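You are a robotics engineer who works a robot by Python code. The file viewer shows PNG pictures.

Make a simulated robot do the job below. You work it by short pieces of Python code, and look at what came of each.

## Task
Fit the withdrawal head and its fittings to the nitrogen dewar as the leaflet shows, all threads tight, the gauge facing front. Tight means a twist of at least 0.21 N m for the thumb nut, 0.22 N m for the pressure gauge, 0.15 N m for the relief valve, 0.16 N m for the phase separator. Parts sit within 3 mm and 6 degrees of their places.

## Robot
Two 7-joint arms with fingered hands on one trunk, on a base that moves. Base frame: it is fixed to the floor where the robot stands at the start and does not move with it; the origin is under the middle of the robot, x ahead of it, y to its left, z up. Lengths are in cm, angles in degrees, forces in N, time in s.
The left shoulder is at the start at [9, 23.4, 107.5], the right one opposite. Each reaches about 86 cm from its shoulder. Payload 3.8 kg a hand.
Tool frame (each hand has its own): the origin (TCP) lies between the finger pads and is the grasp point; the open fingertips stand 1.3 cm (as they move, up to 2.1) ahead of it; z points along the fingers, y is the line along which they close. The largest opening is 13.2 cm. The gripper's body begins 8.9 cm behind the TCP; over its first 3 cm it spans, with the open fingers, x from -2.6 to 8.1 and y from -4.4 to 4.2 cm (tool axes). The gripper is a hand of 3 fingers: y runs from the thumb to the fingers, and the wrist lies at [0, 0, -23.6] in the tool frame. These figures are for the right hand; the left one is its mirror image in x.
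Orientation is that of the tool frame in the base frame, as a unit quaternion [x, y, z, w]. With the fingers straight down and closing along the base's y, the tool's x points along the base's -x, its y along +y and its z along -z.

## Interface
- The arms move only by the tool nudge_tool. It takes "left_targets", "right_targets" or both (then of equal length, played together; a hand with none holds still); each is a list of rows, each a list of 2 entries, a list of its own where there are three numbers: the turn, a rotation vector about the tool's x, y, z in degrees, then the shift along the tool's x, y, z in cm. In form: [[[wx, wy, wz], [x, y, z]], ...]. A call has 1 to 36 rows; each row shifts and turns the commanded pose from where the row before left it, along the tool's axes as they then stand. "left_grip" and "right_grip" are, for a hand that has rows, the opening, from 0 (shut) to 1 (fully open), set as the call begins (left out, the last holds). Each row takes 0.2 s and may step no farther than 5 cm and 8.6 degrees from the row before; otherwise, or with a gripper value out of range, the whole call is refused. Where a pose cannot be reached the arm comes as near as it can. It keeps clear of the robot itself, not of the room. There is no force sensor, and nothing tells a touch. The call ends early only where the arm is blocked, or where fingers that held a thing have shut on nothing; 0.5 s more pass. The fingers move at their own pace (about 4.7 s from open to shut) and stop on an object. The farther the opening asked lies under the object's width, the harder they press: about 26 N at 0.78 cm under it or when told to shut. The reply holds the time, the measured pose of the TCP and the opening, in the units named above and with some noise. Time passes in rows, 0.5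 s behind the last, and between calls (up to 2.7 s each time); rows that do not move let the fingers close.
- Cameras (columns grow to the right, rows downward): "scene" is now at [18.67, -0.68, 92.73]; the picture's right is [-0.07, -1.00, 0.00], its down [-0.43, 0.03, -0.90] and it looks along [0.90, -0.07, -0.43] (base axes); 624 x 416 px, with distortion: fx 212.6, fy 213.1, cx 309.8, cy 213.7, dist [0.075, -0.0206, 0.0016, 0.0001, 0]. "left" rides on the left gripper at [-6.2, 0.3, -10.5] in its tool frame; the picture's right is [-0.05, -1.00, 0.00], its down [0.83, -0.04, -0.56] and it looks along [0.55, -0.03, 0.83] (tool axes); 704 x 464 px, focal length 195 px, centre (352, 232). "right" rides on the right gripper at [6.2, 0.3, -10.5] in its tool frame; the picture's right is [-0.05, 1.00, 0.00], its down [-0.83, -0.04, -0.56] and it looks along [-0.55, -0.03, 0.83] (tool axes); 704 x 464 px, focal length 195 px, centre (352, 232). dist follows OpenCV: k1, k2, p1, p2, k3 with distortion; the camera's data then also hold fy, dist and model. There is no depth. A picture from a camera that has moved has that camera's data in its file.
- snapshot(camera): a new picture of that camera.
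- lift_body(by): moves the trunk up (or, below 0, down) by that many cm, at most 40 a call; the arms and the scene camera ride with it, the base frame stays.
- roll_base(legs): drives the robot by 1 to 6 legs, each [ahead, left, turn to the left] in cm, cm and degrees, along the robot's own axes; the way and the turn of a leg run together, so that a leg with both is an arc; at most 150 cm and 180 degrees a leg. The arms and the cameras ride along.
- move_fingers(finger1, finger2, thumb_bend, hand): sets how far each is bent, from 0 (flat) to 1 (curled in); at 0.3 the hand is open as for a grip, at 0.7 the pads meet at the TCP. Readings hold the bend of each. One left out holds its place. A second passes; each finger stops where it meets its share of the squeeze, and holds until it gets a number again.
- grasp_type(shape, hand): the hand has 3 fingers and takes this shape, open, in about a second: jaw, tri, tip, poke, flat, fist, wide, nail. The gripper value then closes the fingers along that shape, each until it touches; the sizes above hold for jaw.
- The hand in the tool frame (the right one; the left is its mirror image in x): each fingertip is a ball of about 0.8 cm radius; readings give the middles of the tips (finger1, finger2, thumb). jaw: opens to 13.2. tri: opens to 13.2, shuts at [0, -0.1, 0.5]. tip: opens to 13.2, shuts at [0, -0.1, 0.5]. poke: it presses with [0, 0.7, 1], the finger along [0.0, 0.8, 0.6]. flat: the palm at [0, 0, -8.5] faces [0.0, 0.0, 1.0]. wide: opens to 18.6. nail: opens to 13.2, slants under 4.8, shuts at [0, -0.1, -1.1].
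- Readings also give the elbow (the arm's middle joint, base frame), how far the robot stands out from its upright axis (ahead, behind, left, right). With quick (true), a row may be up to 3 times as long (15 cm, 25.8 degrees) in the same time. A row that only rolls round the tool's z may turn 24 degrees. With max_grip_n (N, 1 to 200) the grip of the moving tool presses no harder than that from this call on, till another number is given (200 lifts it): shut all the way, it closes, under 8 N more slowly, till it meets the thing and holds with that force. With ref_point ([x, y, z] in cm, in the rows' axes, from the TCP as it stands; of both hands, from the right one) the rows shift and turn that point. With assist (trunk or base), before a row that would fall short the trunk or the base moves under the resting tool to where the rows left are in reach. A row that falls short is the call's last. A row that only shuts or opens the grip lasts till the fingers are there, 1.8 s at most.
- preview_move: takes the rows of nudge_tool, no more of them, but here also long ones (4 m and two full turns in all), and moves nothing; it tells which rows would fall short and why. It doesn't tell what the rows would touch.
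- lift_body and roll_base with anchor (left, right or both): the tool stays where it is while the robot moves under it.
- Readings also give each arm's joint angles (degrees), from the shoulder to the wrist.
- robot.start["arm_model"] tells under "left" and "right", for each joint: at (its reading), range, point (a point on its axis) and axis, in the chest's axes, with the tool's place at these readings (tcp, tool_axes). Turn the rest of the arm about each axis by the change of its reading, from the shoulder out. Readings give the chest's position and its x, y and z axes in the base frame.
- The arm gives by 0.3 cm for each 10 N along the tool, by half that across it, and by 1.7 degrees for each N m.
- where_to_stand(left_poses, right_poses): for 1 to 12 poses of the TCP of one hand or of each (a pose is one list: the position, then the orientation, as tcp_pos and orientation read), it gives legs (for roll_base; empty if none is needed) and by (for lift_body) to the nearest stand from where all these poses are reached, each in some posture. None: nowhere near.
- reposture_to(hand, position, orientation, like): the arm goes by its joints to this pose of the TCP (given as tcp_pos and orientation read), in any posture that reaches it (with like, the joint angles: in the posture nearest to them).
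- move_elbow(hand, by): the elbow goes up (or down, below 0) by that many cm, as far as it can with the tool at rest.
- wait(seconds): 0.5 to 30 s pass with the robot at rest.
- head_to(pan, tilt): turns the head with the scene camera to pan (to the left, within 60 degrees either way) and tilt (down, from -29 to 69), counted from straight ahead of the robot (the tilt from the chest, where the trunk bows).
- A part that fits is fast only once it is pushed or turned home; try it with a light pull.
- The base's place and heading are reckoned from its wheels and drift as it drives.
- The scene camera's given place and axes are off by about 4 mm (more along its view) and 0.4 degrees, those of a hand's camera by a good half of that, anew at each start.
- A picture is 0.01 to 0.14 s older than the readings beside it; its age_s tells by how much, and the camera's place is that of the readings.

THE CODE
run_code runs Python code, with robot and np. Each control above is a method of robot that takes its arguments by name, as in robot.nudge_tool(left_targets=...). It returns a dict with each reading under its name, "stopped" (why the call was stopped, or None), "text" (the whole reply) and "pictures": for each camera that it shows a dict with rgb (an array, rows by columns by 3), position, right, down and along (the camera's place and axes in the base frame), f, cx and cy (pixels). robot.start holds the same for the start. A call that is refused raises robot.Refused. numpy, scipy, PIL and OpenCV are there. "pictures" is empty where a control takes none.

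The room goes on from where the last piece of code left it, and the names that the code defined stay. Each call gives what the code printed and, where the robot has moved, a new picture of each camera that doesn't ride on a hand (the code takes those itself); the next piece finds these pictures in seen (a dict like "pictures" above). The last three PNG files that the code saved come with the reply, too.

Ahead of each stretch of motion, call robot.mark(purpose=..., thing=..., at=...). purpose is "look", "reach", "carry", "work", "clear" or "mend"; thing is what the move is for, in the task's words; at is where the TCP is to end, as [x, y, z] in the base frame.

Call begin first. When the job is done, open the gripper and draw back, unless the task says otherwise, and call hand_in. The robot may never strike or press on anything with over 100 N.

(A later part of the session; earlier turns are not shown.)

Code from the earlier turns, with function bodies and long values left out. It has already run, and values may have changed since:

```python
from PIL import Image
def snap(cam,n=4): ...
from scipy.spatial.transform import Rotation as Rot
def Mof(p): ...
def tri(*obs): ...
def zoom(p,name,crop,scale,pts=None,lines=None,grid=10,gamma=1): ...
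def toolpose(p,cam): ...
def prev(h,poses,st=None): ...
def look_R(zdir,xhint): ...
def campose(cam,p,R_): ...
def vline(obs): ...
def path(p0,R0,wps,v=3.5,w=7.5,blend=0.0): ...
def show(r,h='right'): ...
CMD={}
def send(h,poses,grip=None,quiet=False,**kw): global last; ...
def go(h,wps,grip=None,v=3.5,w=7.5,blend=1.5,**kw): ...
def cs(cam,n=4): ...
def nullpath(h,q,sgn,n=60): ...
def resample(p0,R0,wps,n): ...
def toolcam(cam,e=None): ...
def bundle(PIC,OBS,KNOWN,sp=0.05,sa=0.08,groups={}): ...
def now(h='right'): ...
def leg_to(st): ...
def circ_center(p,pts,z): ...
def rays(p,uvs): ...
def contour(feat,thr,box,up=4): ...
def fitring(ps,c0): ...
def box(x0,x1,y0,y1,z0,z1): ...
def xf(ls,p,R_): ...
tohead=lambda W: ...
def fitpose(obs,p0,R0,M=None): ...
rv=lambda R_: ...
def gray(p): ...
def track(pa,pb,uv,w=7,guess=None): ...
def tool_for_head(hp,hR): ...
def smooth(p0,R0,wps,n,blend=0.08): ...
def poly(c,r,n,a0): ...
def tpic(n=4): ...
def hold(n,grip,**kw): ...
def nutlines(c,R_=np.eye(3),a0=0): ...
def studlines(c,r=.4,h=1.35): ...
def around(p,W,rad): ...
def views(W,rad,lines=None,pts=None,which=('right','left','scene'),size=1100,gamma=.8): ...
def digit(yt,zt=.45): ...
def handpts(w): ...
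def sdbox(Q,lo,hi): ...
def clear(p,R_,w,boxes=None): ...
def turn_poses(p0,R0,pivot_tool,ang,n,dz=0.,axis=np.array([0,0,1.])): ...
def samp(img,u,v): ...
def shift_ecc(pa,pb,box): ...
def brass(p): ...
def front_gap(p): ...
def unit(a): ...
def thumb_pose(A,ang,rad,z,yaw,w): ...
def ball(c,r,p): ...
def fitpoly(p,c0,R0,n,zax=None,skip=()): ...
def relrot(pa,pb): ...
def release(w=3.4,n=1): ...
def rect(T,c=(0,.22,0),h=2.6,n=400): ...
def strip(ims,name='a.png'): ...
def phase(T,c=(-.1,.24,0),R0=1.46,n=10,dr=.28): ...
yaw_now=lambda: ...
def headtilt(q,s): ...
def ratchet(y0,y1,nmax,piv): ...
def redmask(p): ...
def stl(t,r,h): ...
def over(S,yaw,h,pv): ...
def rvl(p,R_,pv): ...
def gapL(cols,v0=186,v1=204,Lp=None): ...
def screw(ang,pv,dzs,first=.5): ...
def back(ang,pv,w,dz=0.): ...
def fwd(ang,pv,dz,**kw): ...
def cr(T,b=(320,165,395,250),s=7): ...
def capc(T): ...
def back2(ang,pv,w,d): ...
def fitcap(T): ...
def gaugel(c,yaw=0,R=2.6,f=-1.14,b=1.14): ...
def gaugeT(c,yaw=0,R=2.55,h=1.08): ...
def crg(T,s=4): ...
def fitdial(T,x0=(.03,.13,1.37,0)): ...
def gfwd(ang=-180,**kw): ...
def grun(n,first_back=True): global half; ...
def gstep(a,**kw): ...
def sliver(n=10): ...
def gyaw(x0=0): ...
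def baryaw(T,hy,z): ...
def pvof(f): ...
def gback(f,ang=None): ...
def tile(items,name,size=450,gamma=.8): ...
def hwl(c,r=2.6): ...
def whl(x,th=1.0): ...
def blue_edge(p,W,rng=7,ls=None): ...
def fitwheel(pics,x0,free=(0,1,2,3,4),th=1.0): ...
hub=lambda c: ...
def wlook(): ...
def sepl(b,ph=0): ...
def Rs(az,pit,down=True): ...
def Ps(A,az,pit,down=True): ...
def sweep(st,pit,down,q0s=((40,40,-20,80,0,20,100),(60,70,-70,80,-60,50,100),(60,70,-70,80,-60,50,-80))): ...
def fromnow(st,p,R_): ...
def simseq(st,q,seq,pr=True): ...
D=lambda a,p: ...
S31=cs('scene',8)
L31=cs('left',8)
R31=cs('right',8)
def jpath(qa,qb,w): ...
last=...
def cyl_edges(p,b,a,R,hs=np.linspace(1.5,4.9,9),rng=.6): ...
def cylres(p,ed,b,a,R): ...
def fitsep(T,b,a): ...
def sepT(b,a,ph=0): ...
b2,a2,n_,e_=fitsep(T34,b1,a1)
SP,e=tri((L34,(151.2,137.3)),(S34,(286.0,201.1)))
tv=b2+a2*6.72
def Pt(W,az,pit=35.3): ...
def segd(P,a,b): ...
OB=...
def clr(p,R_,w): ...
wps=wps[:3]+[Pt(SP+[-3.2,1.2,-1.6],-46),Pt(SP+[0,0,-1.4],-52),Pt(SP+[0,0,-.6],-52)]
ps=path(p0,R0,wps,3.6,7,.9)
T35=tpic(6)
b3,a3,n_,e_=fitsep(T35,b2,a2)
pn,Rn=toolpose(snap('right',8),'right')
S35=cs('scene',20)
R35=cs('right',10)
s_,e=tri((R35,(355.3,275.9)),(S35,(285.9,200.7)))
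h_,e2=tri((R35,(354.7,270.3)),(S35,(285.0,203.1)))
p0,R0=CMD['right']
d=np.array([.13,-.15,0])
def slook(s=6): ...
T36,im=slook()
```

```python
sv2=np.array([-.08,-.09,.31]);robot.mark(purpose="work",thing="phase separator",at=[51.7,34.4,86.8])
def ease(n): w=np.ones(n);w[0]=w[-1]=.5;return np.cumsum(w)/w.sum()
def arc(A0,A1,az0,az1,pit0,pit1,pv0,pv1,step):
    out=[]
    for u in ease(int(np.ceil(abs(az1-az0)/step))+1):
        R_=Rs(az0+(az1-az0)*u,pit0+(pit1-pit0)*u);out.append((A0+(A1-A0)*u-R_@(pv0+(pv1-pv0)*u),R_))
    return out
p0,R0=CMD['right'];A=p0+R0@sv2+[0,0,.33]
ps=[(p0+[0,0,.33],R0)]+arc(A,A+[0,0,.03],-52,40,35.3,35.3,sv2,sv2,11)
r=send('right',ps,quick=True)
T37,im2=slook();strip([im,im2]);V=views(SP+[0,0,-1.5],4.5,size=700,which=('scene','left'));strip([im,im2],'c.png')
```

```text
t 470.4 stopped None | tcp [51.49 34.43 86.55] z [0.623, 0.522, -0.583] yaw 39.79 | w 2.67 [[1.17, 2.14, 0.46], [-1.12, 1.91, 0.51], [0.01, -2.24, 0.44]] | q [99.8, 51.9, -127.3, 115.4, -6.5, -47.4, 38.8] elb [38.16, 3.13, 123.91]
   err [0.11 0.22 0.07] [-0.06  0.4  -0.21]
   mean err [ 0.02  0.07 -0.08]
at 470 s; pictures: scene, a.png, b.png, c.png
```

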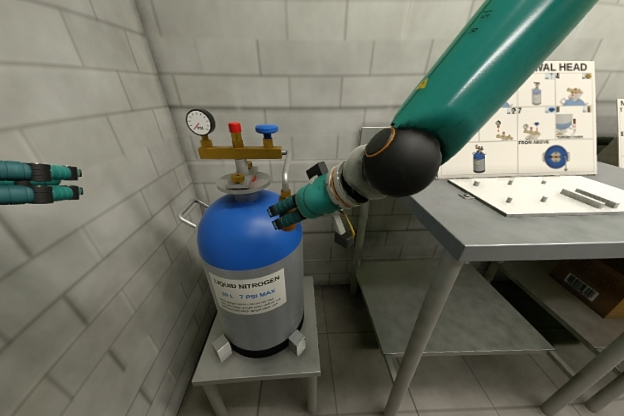

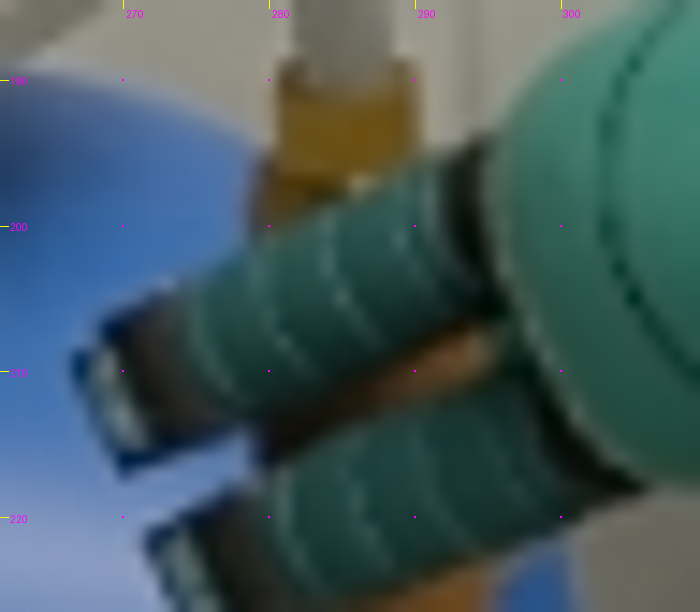

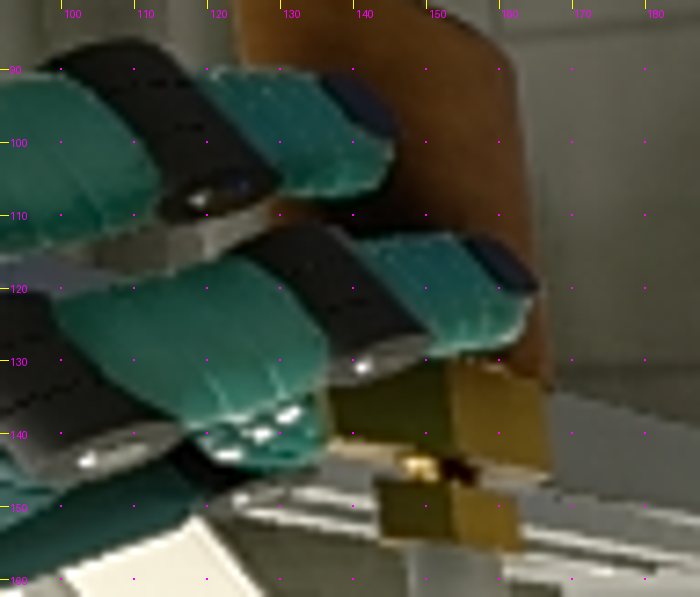

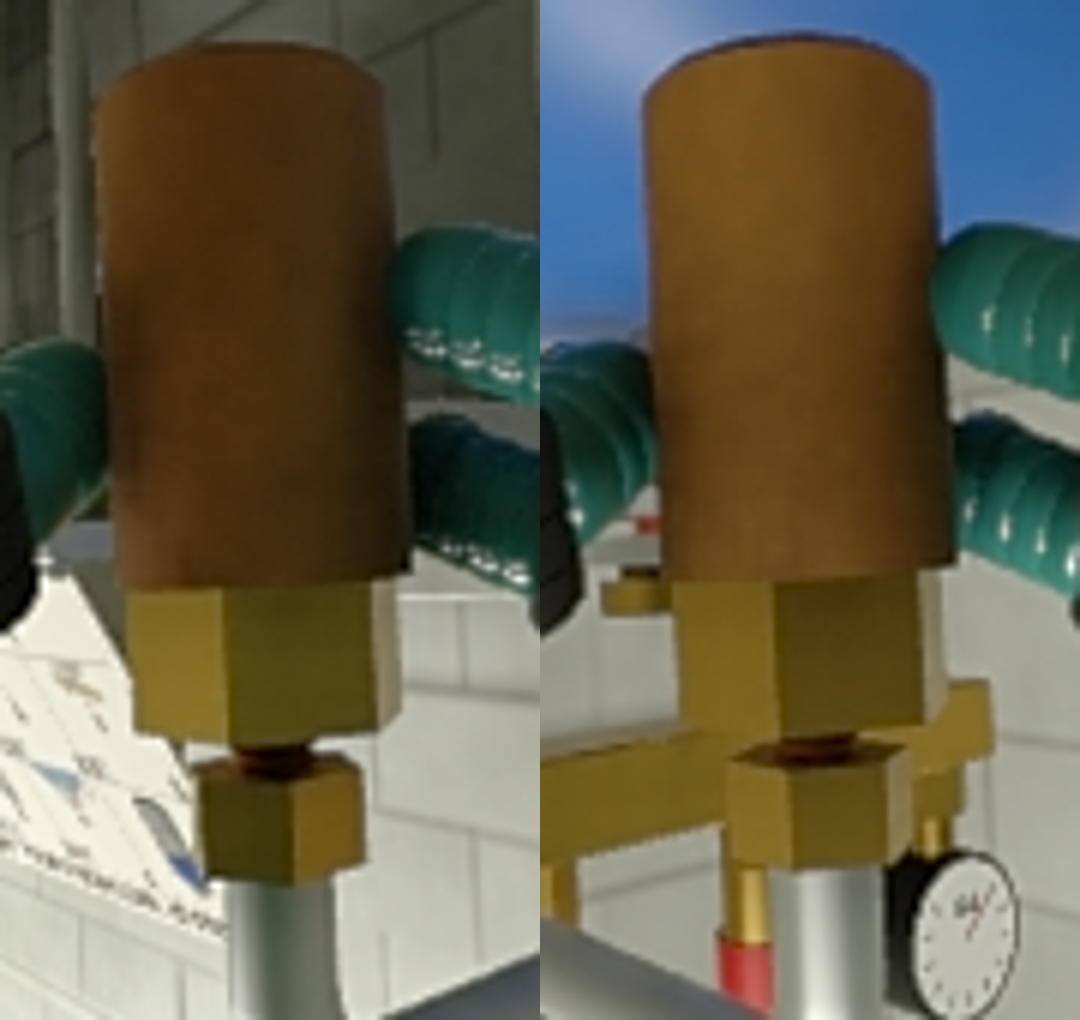

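```python
h1=tri((R31,(237,85)),(S31,(307,211.5)),(L31,(204.5,99)));h2=tri((R31,(173,75)),(S31,(305.7,198.3)),(L31,(245,118.5)));print(h1,h2)
OB['handle']=(h1[0],h2[0],.9)
def clr2(p,R_,w,keys):
    h=handpts(w);W=p+h[:,:3]@R_.T;return {k:round(float((segd(W,*OB[k][:2])-OB[k][2]-h[:,3]).min()),1) for k in keys}
A=CMD['right'][0]+CMD['right'][1]@sv2
for az in (90,100,110,120): print(az,[clr2(*Ps(A,az,pt),4.5,('handle','fork','h')) for pt in (35,45)])
a1_=arc(A,A,40,108,35.3,35.3,sv2,sv2,11)
print(prev('right',a1_))
for hi,lo in ((108,-62),(115,-70)):
    print(prev('right',arc(A,A,40,hi,35.3,35.3,sv2,sv2,11)+arc(A,A,hi,lo,35.3,43,sv2,sv2,20)+arc(A,A,lo,hi,43,43,sv2,sv2,13)).split('\n')[0])
```

```text
(array([63.21, 29.82, 79.52]), array([ 0.08, -0.17, -0.04,  0.17,  0.26,  0.38])) (array([72.2, 29.7, 79.2]), array([-0.94, -0.14, -0.38, -0.8 , -1.15, -1.66]))
90 [{'handle': 9.0, 'fork': 3.8, 'h': 4.2}, {'handle': 9.2, 'fork': 4.2, 'h': 3.4}]
100 [{'handle': 9.1, 'fork': 2.0, 'h': 3.6}, {'handle': 9.4, 'fork': 2.5, 'h': 2.7}]
110 [{'handle': 9.3, 'fork': 1.5, 'h': 3.0}, {'handle': 9.7, 'fork': 2.1, 'h': 2.0}]
120 [{'handle': 8.8, 'fork': 2.6, 'h': 2.5}, {'handle': 10.2, 'fork': 3.0, 'h': 1.3}]
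every row is in reach
right fingertips at the last pose, as now bent (base frame): [[49.8, 33.0, 85.3], [49.5, 34.4, 87.3], [53.6, 35.0, 86.4]]
every row is in reach
every row is in reach
at 470 s; pictures: scene
```

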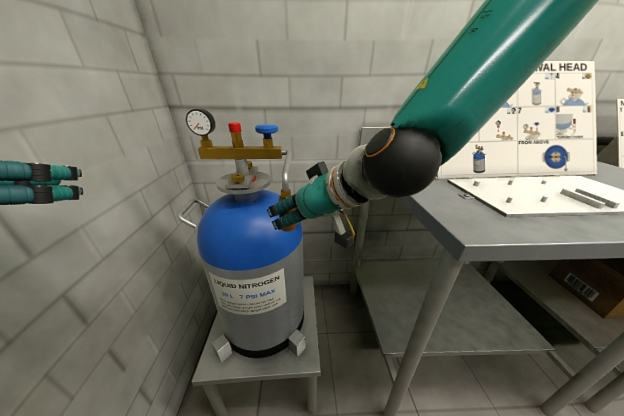

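```python
r=send('right',arc(A,A,40,96,35.3,35.3,sv2,sv2,10),quick=True);T38,i1=slook(5);La=snap('left',6)
p0,R0=CMD['right']
if not r['stopped']: r=send('right',[(p0-[0,0,.2],R0),(p0-[0,0,.38],R0)])
T39,i2=slook(5);Lb=snap('left',6);strip([i1,i2]);strip([cr(x,(115,70,185,165),8) for x in (La,Lb)],'b.png')
```

```text
t 472.3 stopped None | tcp [51.73 34.3  86.66] z [-0.08, 0.811, -0.58] yaw -264.35 | w 2.64 [[1.17, 2.14, 0.46], [-1.27, 1.97, 0.53], [0.01, -2.24, 0.44]] | q [62.0, 58.6, -69.3, 80.7, -44.3, 41.2, 12.9] elb [34.31, -5.54, 110.24]
   err [0.12 0.28 0.18] [-0.12 -0.01 -0.35]
   mean err [0.12 0.19 0.12]
t 472.8 stopped None | tcp [51.74 34.32 86.62] z [-0.081, 0.811, -0.579] yaw -264.27 | w 2.64 [[1.17, 2.14, 0.46], [-1.2, 1.97, 0.46], [-0.01, -2.18, 0.35]] | q [61.8, 58.4, -69.2, 80.4, -44.2, 41.2, 12.5] elb [34.56, -5.64, 110.19]
   err [0.13 0.3  0.52] [-0.08 -0.05 -0.27]
   mean err [0.03 0.09 0.3 ]
at 473 s; pictures: scene, a.png, b.png
```

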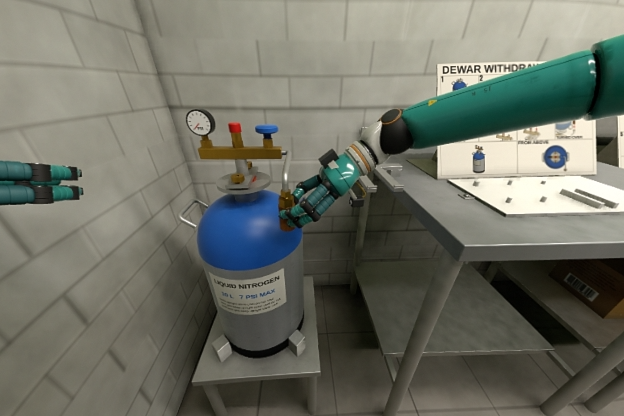

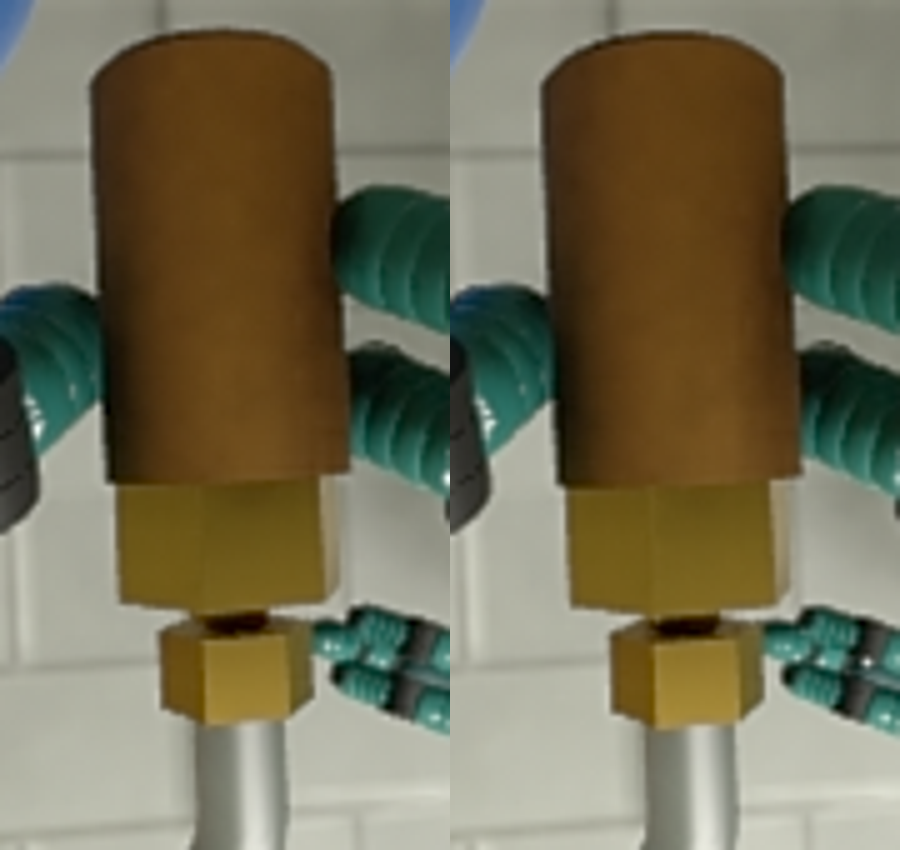

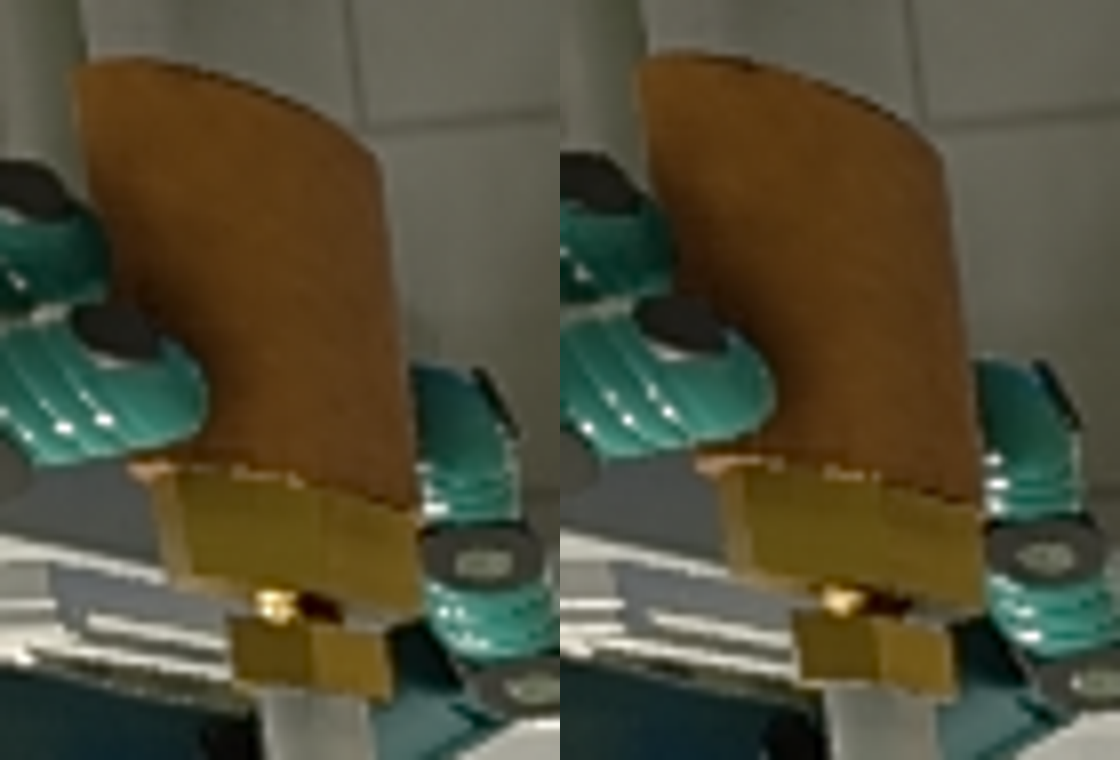

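```python
PIT=40;sv3=np.array([0,.0,.42]);A=A+[0,0,-.08]
def sback(A,az0,az1,pit0,pv0):
    ps=[Ps2(A,az0,pit0,pv0)]*3+arc(A,A,az0,az1,pit0,PIT,pv0,sv3,19);t=prev('right',ps)
    if 'every row' not in t: print(t);return None
    return send('right',ps,grip=4.7/13.2,quick=True)
def Ps2(A,az,pit,pv): R_=Rs(az,pit);return A-R_@pv,R_
r=sback(A,96,-60,35.3,sv2)
def smodel(T,name,pit=PIT,s=5):
    a=np.array([-np.cos(np.radians(pit)),0,-np.sin(np.radians(pit))]);zoom(T,name,(290,140,420,320),s,lines=sepT(sv3-a*3.55,a,15),gamma=.7)
T40,i1=slook(5);smodel(T40,'a.png')
```

```text
t 477.3 stopped None | tcp [51.77 34.69 86.88] z [0.376, -0.662, -0.648] yaw -60.23 | w 4.76 [[1.18, 3.23, 0.51], [-1.18, 3.24, 0.44], [-0.01, -3.2, 0.37]] | q [94.7, 10.1, -103.6, 53.8, 73.0, -101.9, 52.4] elb [34.24, 24.85, 115.46]
   err [0.26 0.08 0.32] [ 0.25  0.4  -0.23]
   mean err [0.15 0.21 0.26]
at 477 s; pictures: scene, a.png
```

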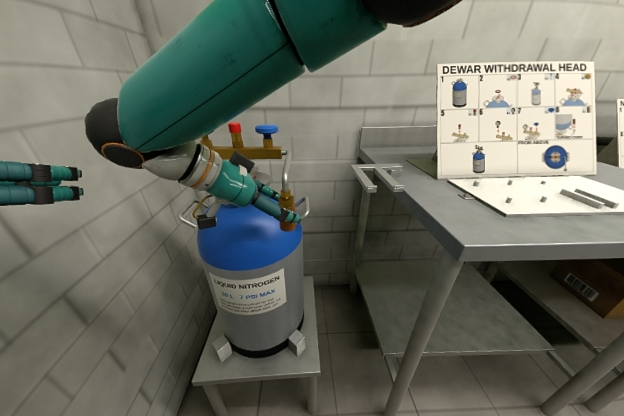

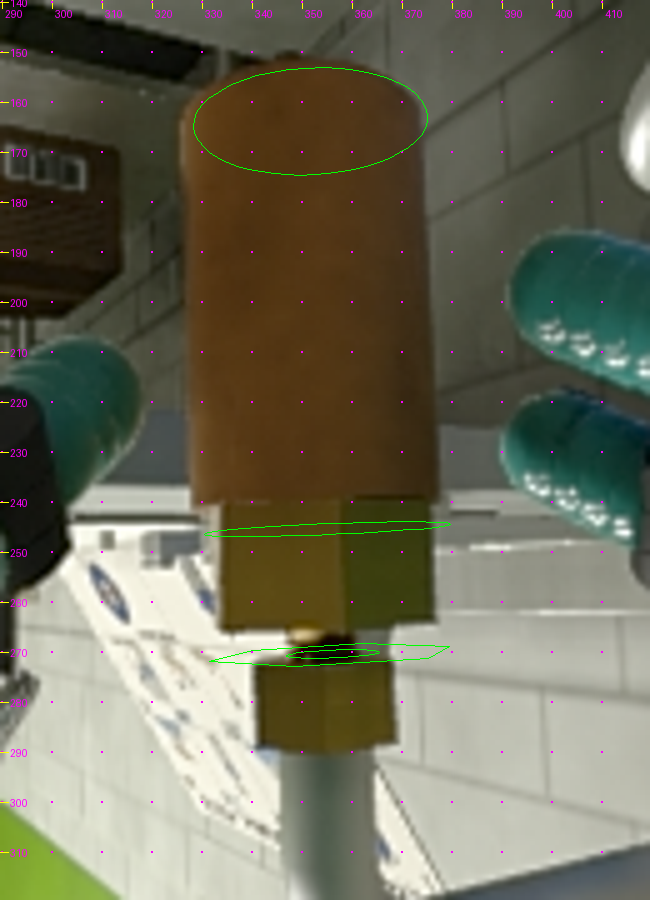

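```python
A=A+[-.12,.02,-.15];tot=148;AZ0,AZ1=-60,96
def sfwd(A,az0,az1,**kw):
    pre=[Ps2(A,az0,PIT,sv3)]
    if np.linalg.norm(pre[0][0]-CMD['right'][0])>1e-6: pre=pre*2
    ps=pre+arc(A,A+[0,0,.0003*(az1-az0)],az0,az1,PIT,PIT,sv3,sv3,13);t=prev('right',ps)
    if 'every row' not in t: print(t);return None
    return send('right',ps,grip=0,quick=True,**kw)
ims=[];lims=[]
def cs2(T): return cr(T,(320,215,390,300),4)
def cycles(n,first_back):
    global A,tot
    for k in range(n):
        if k or first_back:
            r=sback(A,AZ1,AZ0,PIT,sv3)
            if r is None or r['stopped']: break
        Ta=tpic(3);r=sfwd(A,AZ0,AZ1,max_grip_n=12)
        if r is None: break
        A=A+[0,0,.047];tot+=AZ1-AZ0;Tb=tpic(3);ims.append(np.vstack([cs2(Ta),cs2(Tb)]));lims.append(cr(snap('left',4),(130,120,175,162),8));print('total',tot)
        if r['stopped'] or not 2.3<r['right_gripper_width']<3.1: break
    strip(ims);strip(lims,'b.png')
cycles(3,False)
```

```text
t 480.7 stopped None | tcp [51.57 34.21 86.73] z [-0.08, 0.762, -0.643] yaw -263.94 | w 2.74 [[1.14, 2.0, 0.51], [-1.18, 1.9, 0.53], [0.05, -2.32, 0.3]] | q [76.2, 60.3, -89.9, 82.1, -31.0, 35.5, 7.9] elb [36.36, -4.01, 115.77]
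   err [-0.01  0.18  0.27] [ 0.01 -0.05  0.06]
total 304
t 484.7 stopped None | tcp [51.31 34.81 86.79] z [0.375, -0.666, -0.645] yaw -60.4 | w 4.74 [[1.16, 3.06, 0.53], [-1.16, 3.22, 0.54], [0.01, -3.22, 0.38]] | q [95.7, 9.5, -105.9, 53.6, 75.4, -101.0, 53.0] elb [34.08, 25.57, 115.69]
   err [-0.08  0.18  0.33] [-0.03  0.33 -0.4 ]
t 489.1 stopped None | tcp [51.78 34.06 86.93] z [-0.085, 0.76, -0.645] yaw -263.88 | w 2.48 [[1.21, 2.04, 0.44], [-1.16, 1.96, 0.63], [0.04, -2.14, 0.44]] | q [75.8, 60.2, -89.4, 81.7, -31.5, 35.9, 8.4] elb [36.14, -4.26, 115.39]
   err [0.2  0.03 0.43] [-0.19  0.27  0.12]
total 460
t 493.2 stopped None | tcp [51.35 34.85 86.92] z [0.379, -0.665, -0.644] yaw -60.1 | w 4.67 [[1.21, 3.09, 0.47], [-1.25, 3.18, 0.56], [0.04, -3.28, 0.41]] | q [95.3, 9.8, -104.5, 54.0, 74.0, -101.9, 52.8] elb [34.25, 25.09, 115.04]
   err [-0.04  0.22  0.42] [-0.05  0.28 -0.1 ]
t 497.4 stopped None | tcp [51.7  34.03 87.04] z [-0.084, 0.764, -0.64] yaw -263.8 | w 2.56 [[1.2, 1.99, 0.54], [-1.16, 2.02, 0.46], [0.0, -2.16, 0.41]] | q [76.3, 60.5, -90.2, 82.1, -30.4, 35.6, 7.5] elb [35.88, -4.09, 116.01]
   err [0.12 0.   0.49] [0.19 0.07 0.2 ]
total 616
at 497 s; pictures: scene, a.png, b.png
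```

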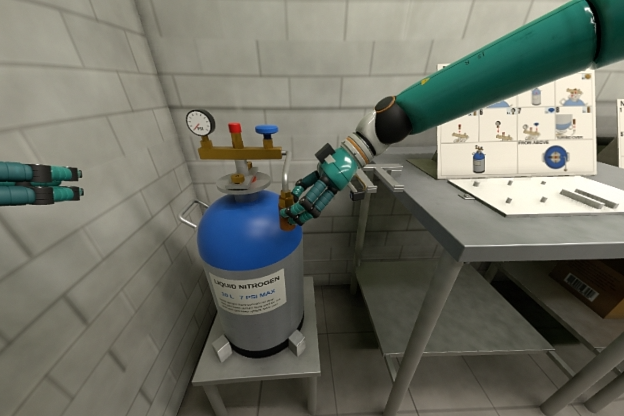

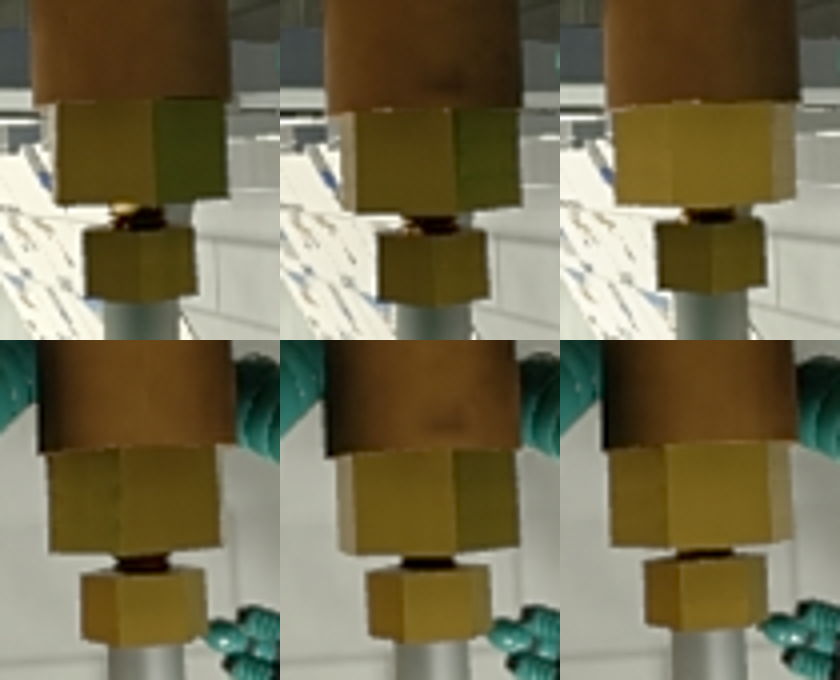

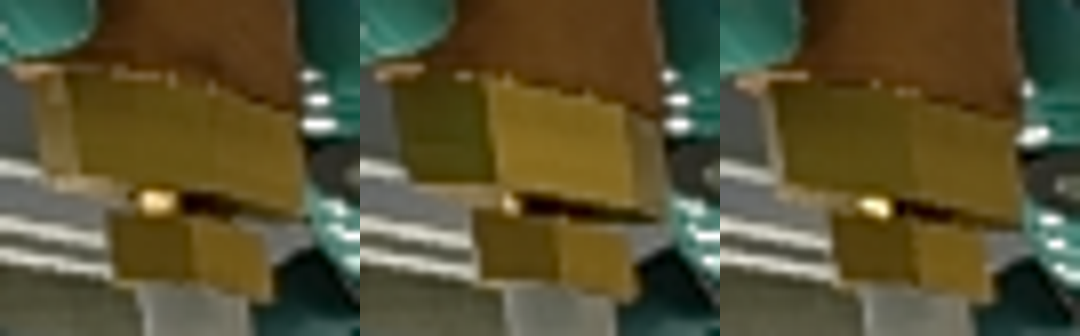

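```python
print([clr2(*Ps2(A,az,40,sv3),4.7,('lefthand','fork','h')) for az in (-68,100)])
ims=[];lims=[];tot=590;AZ0=-68
for k in range(2):
    r=sback(A-[0,0,.1],AZ1,AZ0,PIT,sv3);A=A-[0,0,.1];AZ1=100
    if r is None or r['stopped']: break
    cycles(1,False)
    if last['stopped']: break
```

```text
[{'lefthand': 1.7, 'fork': 17.7, 'h': 4.1}, {'lefthand': 23.8, 'fork': 2.2, 'h': 3.3}]
t 500.6 stopped None | tcp [51.45 34.92 86.97] z [0.28, -0.715, -0.641] yaw -68.53 | w 4.64 [[1.17, 3.24, 0.58], [-1.2, 3.09, 0.46], [0.01, -3.32, 0.52]] | q [93.0, 4.8, -102.1, 40.3, 74.3, -104.8, 50.7] elb [32.57, 27.0, 113.64]
   err [0.02 0.27 0.52] [-0.14  0.01 -0.53]
t 505.0 stopped None | tcp [51.71 34.16 86.87] z [-0.133, 0.753, -0.645] yaw -259.99 | w 2.66 [[1.23, 1.98, 0.49], [-1.2, 1.95, 0.52], [-0.04, -2.22, 0.43]] | q [76.7, 58.9, -90.0, 78.4, -29.3, 40.6, 3.9] elb [36.63, -3.34, 115.8]
   err [0.1  0.13 0.37] [-0.14 -0.03  0.01]
total 758
t 508.3 stopped None | tcp [51.45 34.77 86.88] z [0.278, -0.714, -0.642] yaw -68.39 | w 4.72 [[1.24, 3.17, 0.52], [-1.22, 3.14, 0.45], [-0.05, -3.36, 0.4]] | q [93.6, 4.6, -103.9, 40.2, 76.3, -104.1, 50.7] elb [32.43, 26.81, 113.56]
   err [0.02 0.12 0.48] [-0.17  0.33 -0.39]
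t 512.7 stopped None | tcp [51.74 34.19 86.89] z [-0.134, 0.751, -0.647] yaw -259.83 | w 2.64 [[1.19, 1.94, 0.51], [-1.24, 2.06, 0.54], [-0.02, -2.22, 0.38]] | q [75.8, 58.9, -88.2, 78.3, -31.6, 41.3, 5.4] elb [36.67, -3.23, 115.22]
   err [0.13 0.16 0.44] [-0.28 -0.11  0.17]
total 926
at 513 s; pictures: scene, a.png, b.png
```

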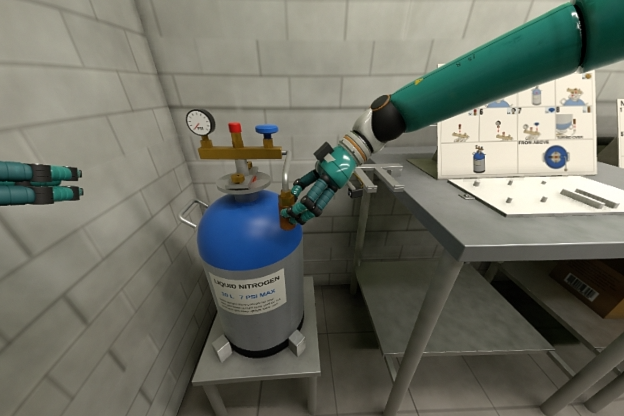

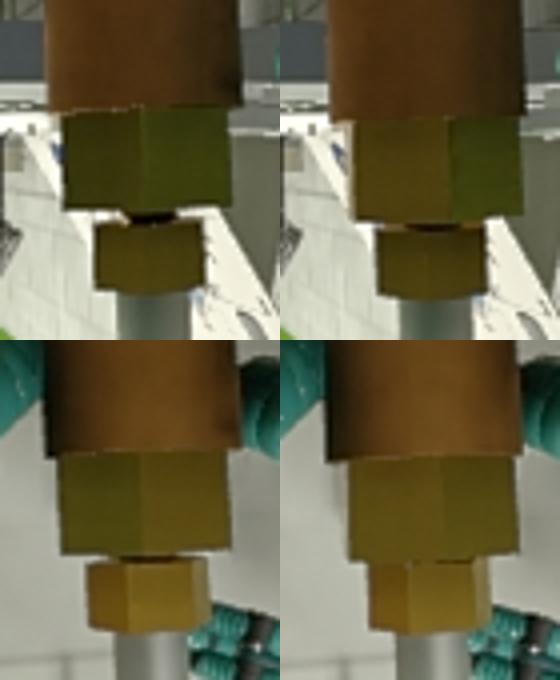

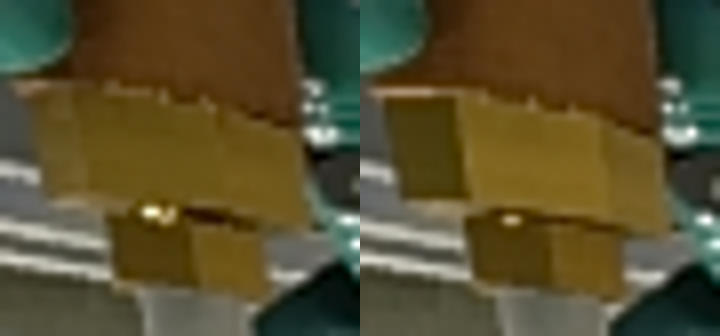

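```python
def hexphase(T):
    a=np.asarray(T['rgb'],float);return a
ims=[];lims=[];tot=909;AZ0=0
r=sback(A-[0,0,.03],AZ1,AZ0,PIT,sv3);A=A-[0,0,.03]
cycles(1,False)
r=sback(A,100,0,PIT,sv3);T41=tpic(6);smodel(T41,'c.png',s=6)
```

```text
t 516.3 stopped None | tcp [51.26 34.6  86.85] z [0.764, 0.005, -0.645] yaw 0.3 | w 4.73 [[1.19, 3.1, 0.49], [-1.2, 3.22, 0.48], [0.05, -3.28, 0.38]] | q [101.8, 34.5, -117.2, 108.5, 37.3, -76.7, 45.7] elb [38.44, 13.23, 122.39]
   err [0.03 0.25 0.44] [0.11 0.2  0.3 ]
t 520.2 stopped None | tcp [51.69 34.14 86.95] z [-0.137, 0.757, -0.639] yaw -259.99 | w 2.68 [[1.23, 1.94, 0.49], [-1.17, 1.9, 0.52], [0.02, -2.26, 0.36]] | q [76.1, 58.9, -89.1, 78.4, -29.7, 40.9, 4.2] elb [36.4, -3.23, 115.46]
   err [0.08 0.11 0.51] [0.19 0.36 0.01]
total 1009
t 524.3 stopped None | tcp [51.29 34.51 86.84] z [0.763, 0.0, -0.647] yaw 0.0 | w 4.75 [[1.23, 3.19, 0.53], [-1.24, 3.09, 0.59], [0.03, -3.37, 0.4]] | q [102.9, 34.0, -118.5, 108.3, 38.0, -75.7, 46.5] elb [38.27, 13.93, 123.04]
   err [0.06 0.16 0.38] [0.   0.31 0.  ]
at 524 s; pictures: scene, a.png, b.png, c.png
```

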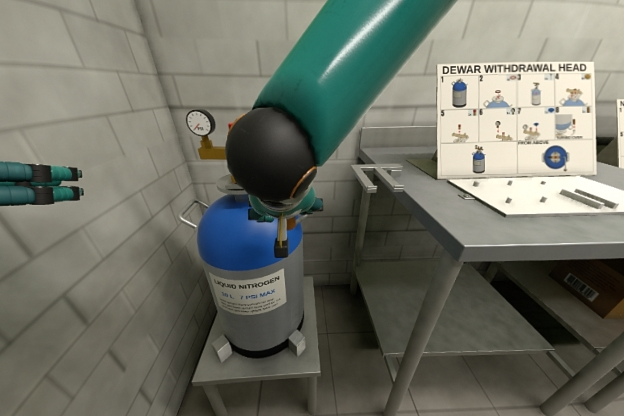

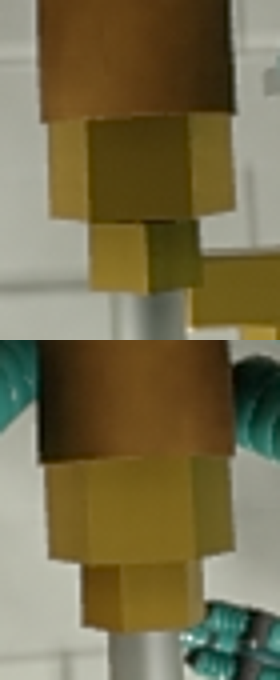

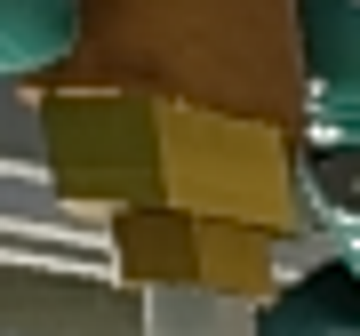

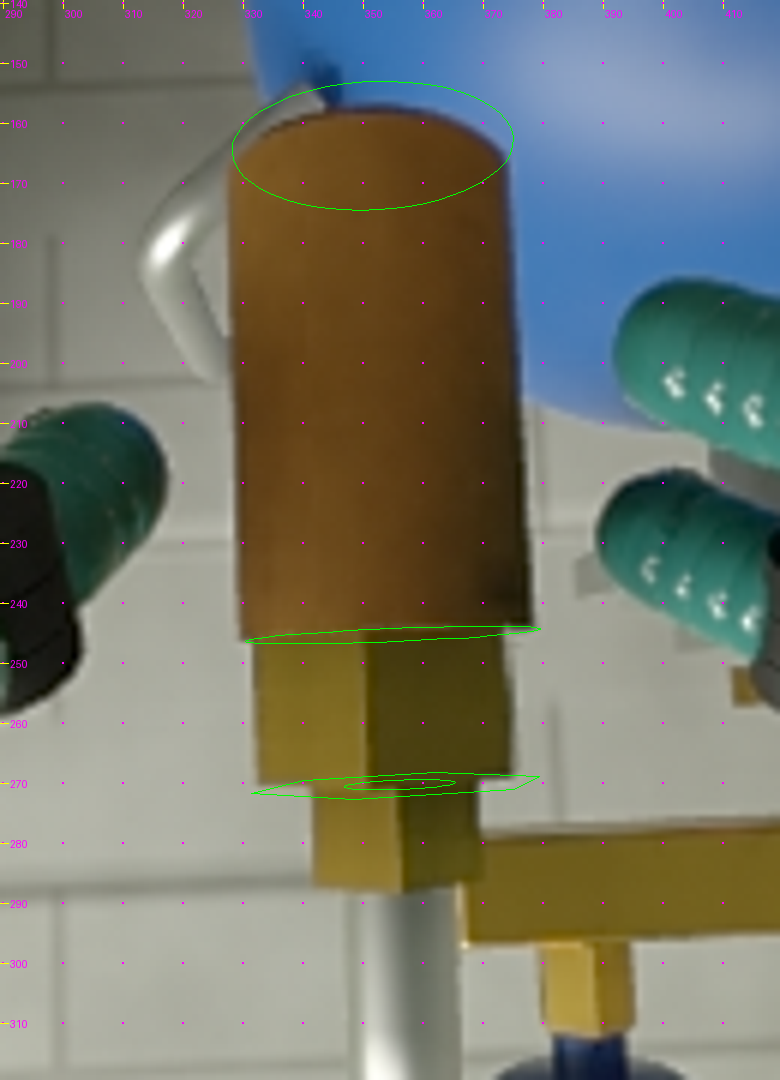

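```python
r=sfwd(A,0,90,max_grip_n=22);A=A+[0,0,.027]
T42=tpic(6);Lc=snap('left',6);strip([cr(T41,(310,150,400,300),6),cr(T42,(310,150,400,300),6)]);strip([cr(Lc,(115,70,185,165),8)],'b.png');pa0=cs('right',8)
```

```text
t 528.0 stopped None | tcp [51.64 34.23 86.92] z [0.005, 0.767, -0.641] yaw 89.23 | w 2.67 [[1.19, 2.03, 0.6], [-1.13, 1.97, 0.49], [0.01, -2.21, 0.26]] | q [78.9, 62.6, -95.0, 88.2, -29.3, 25.9, 12.6] elb [36.35, -4.44, 117.35]
   err [0.09 0.2  0.43] [ 0.12  0.45 -0.77]
at 528 s; pictures: scene, a.png, b.png
```

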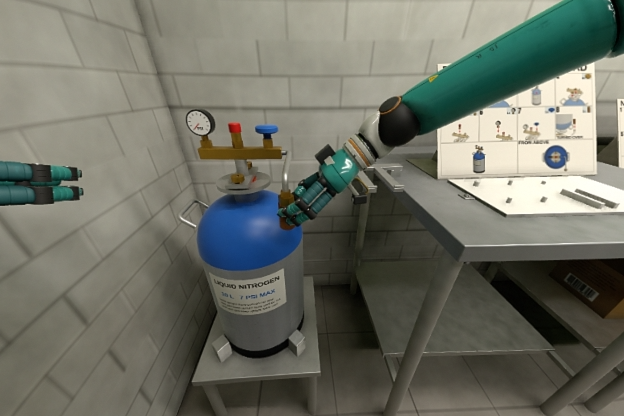

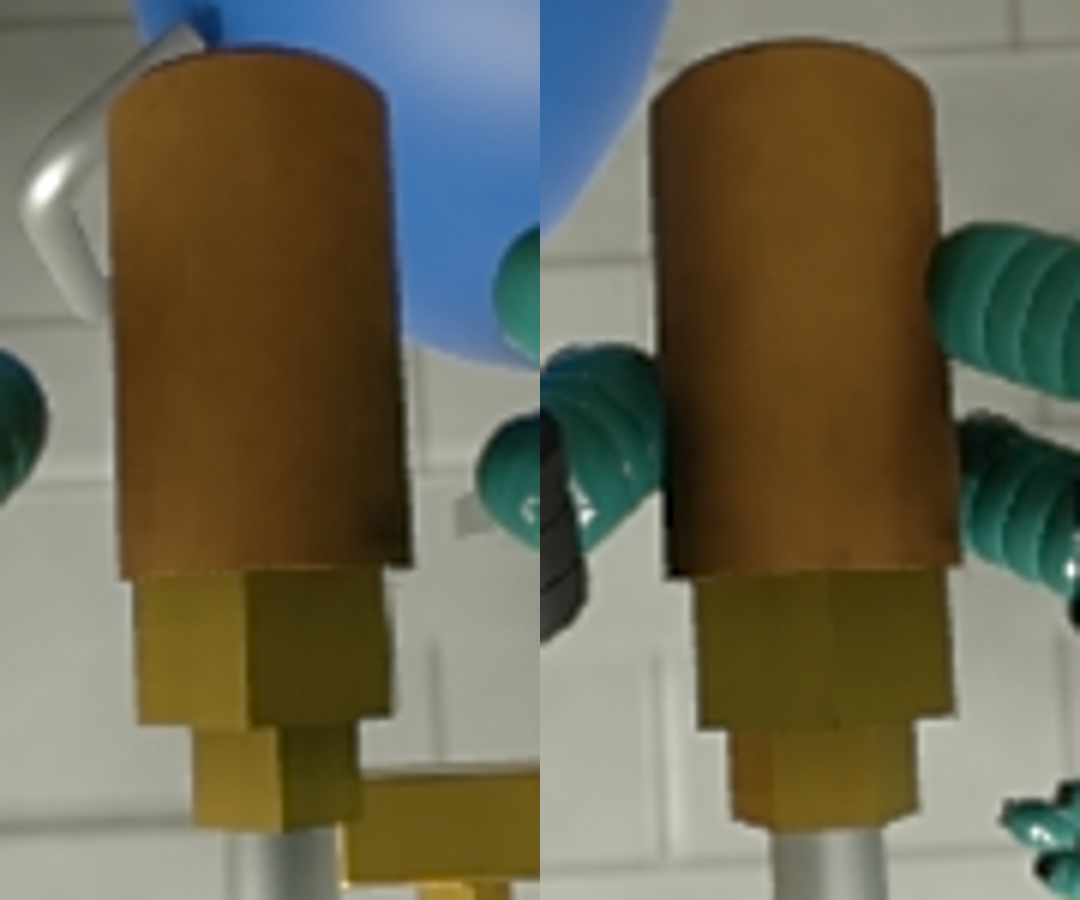

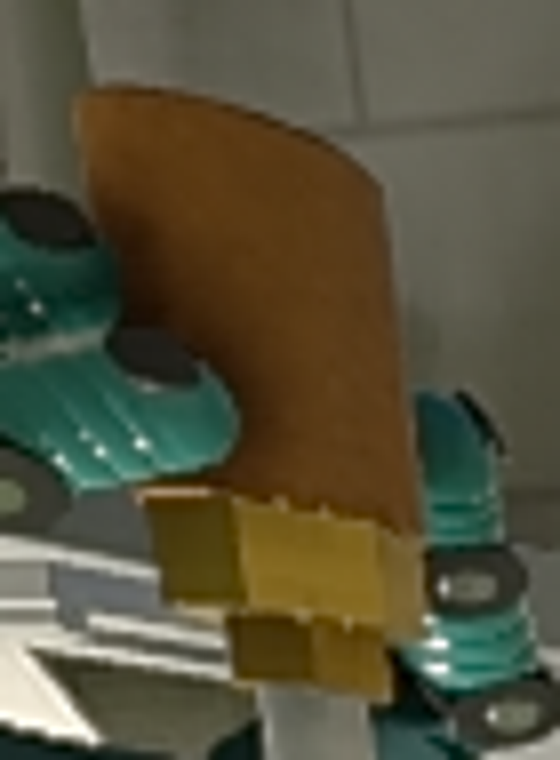

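```python
r=send('right',[Ps2(A,96,PIT,sv3)],grip=0);T43=tpic(6);pa=cs('right',8);Ld=snap('left',6)
robot.mark(purpose="clear",thing="phase separator",at=[44,18,98])
r=hold(1,5.5/13.2);pb=cs('right',8);T44=tpic(6);Le=snap('left',6)
print(relrot(pa,pb),np.degrees(Rot.from_matrix(Mof(pb)@Mof(pa).T).as_rotvec()))
strip([cr(T,(310,150,400,300),5) for T in (T42,T43,T44)]);strip([cr(x,(115,70,185,165),6) for x in (Lc,Ld,Le)],'b.png')
```

```text
t 528.6 stopped None | tcp [51.67 34.27 86.94] z [-0.071, 0.761, -0.645] yaw -264.82 | w 2.56 [[1.19, 2.03, 0.6], [-1.27, 1.87, 0.56], [0.01, -2.21, 0.26]] | q [77.7, 60.7, -92.2, 82.9, -29.1, 34.1, 7.7] elb [36.49, -4.08, 116.59]
   err [0.09 0.24 0.45] [-0.18  0.17 -0.82]
t 529.9 stopped None | tcp [51.43 34.36 86.79] z [-0.083, 0.762, -0.643] yaw -263.87 | w 5.67 [[1.2, 3.57, 0.48], [-1.17, 3.47, 0.49], [0.04, -3.88, 0.4]] | q [77.5, 60.5, -92.0, 82.7, -29.0, 34.8, 6.9] elb [36.65, -3.75, 116.31]
   err [-0.15  0.33  0.3 ] [0.   0.1  0.13]
(array([-0.04,  0.14, -0.11]), [0.1, -0.023, 0.947], 47, np.float64(0.123)) [ 0.19 -0.13  0.76]
at 530 s; pictures: scene, a.png, b.png
```

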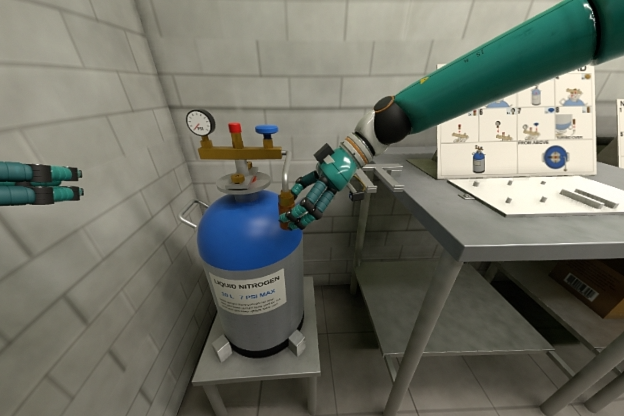

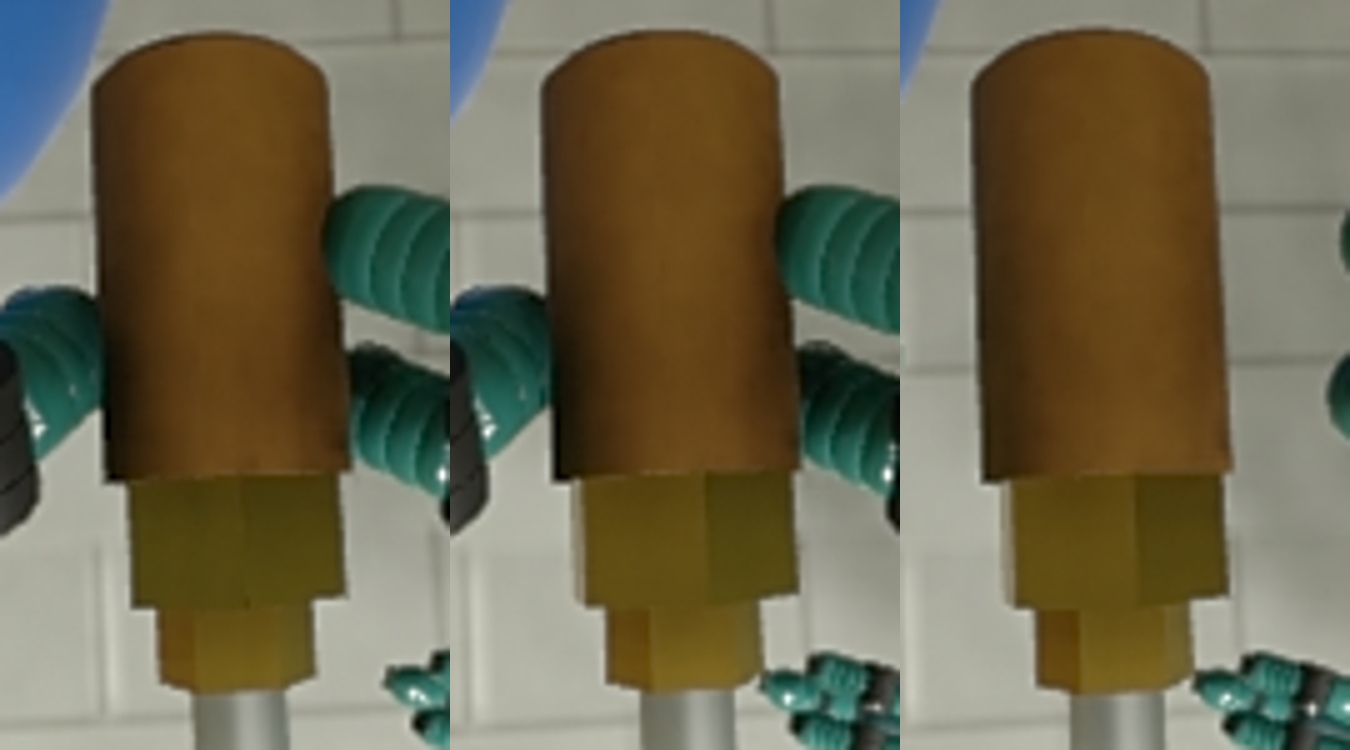

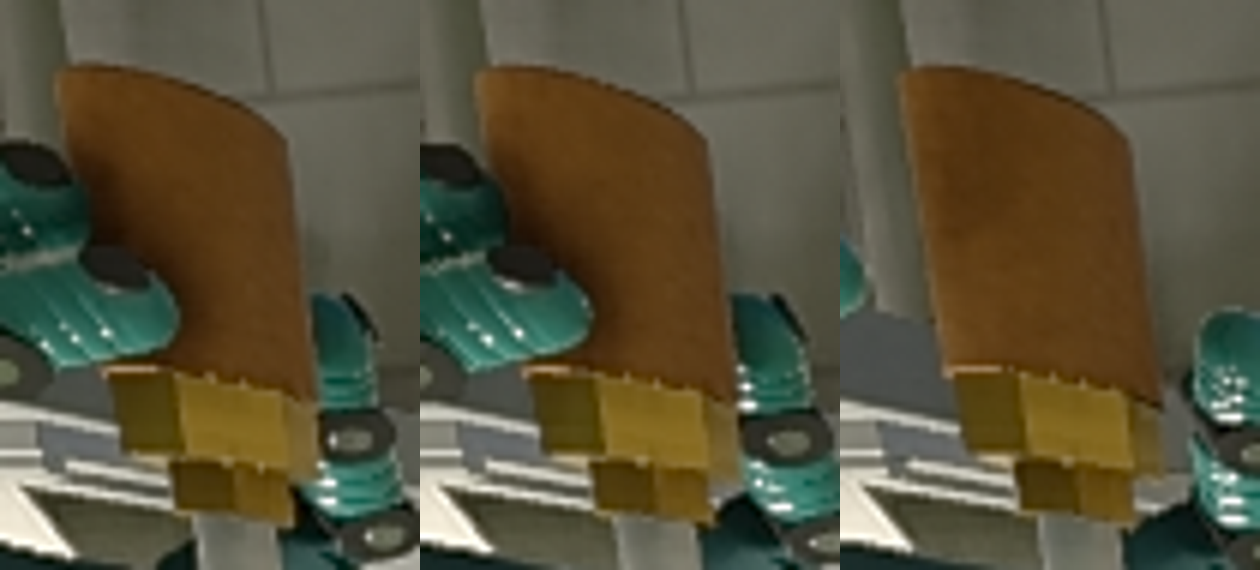

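```python
p0,R0=CMD['right']
ps=path(p0,R0,[(p0-R0[:,2]*6+[0,0,.5],R0),(np.array([45,19,99.]),Rs(88,40))],3.5,7,.6)
print([clr2(p,R_,7.5,('fork','h','v','hex')) for p,R_ in ps[:4]]);t=prev('right',ps);print(t)
if 'every row' in t and min(min(clr2(p,R_,7.5,('fork','h','v','hex')).values()) for p,R_ in ps)>1: send('right',ps,grip=7.5/13.2)
SF=cs('scene',12);LF=cs('left',12);RF=cs('right',12)
zoom(SF,'a.png',(170,95,330,250),7,grid=0,gamma=.8);zoom(LF,'b.png',(100,60,370,200),5,grid=0,gamma=.8);Image.open('b.png').rotate(180).save('b.png');zoom(RF,'c.png',(50,30,450,300),3.4,grid=0,gamma=.8);Image.open('c.png').rotate(180).save('c.png')
```

```text
[{'fork': 2.3, 'h': 3.5, 'v': 3.7, 'hex': 3.2}, {'fork': 2.2, 'h': 3.4, 'v': 3.8, 'hex': 3.3}, {'fork': 4.0, 'h': 4.0, 'v': 5.2, 'hex': 4.7}, {'fork': 7.0, 'h': 5.7, 'v': 6.4, 'hex': 6.3}]
every row is in reach
right fingertips at the last pose, as now bent (base frame): [[41.4, 18.6, 97.9], [41.6, 20.2, 99.8], [48.9, 19.0, 98.9]]
t 532.0 stopped None | tcp [45.05 19.35 99.32] z [0.022, 0.765, -0.644] yaw 88.37 | w 7.29 [[1.18, 4.54, 0.5], [-1.21, 4.53, 0.5], [0.0, -4.57, 0.4]] | q [82.6, 98.0, -91.6, 114.0, -30.7, 36.6, 15.4] elb [24.36, -17.71, 126.33]
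   err [0.05 0.35 0.32] [-0.06 -0.04  0.37]
at 532 s; pictures: scene, a.png, b.png, c.png
```

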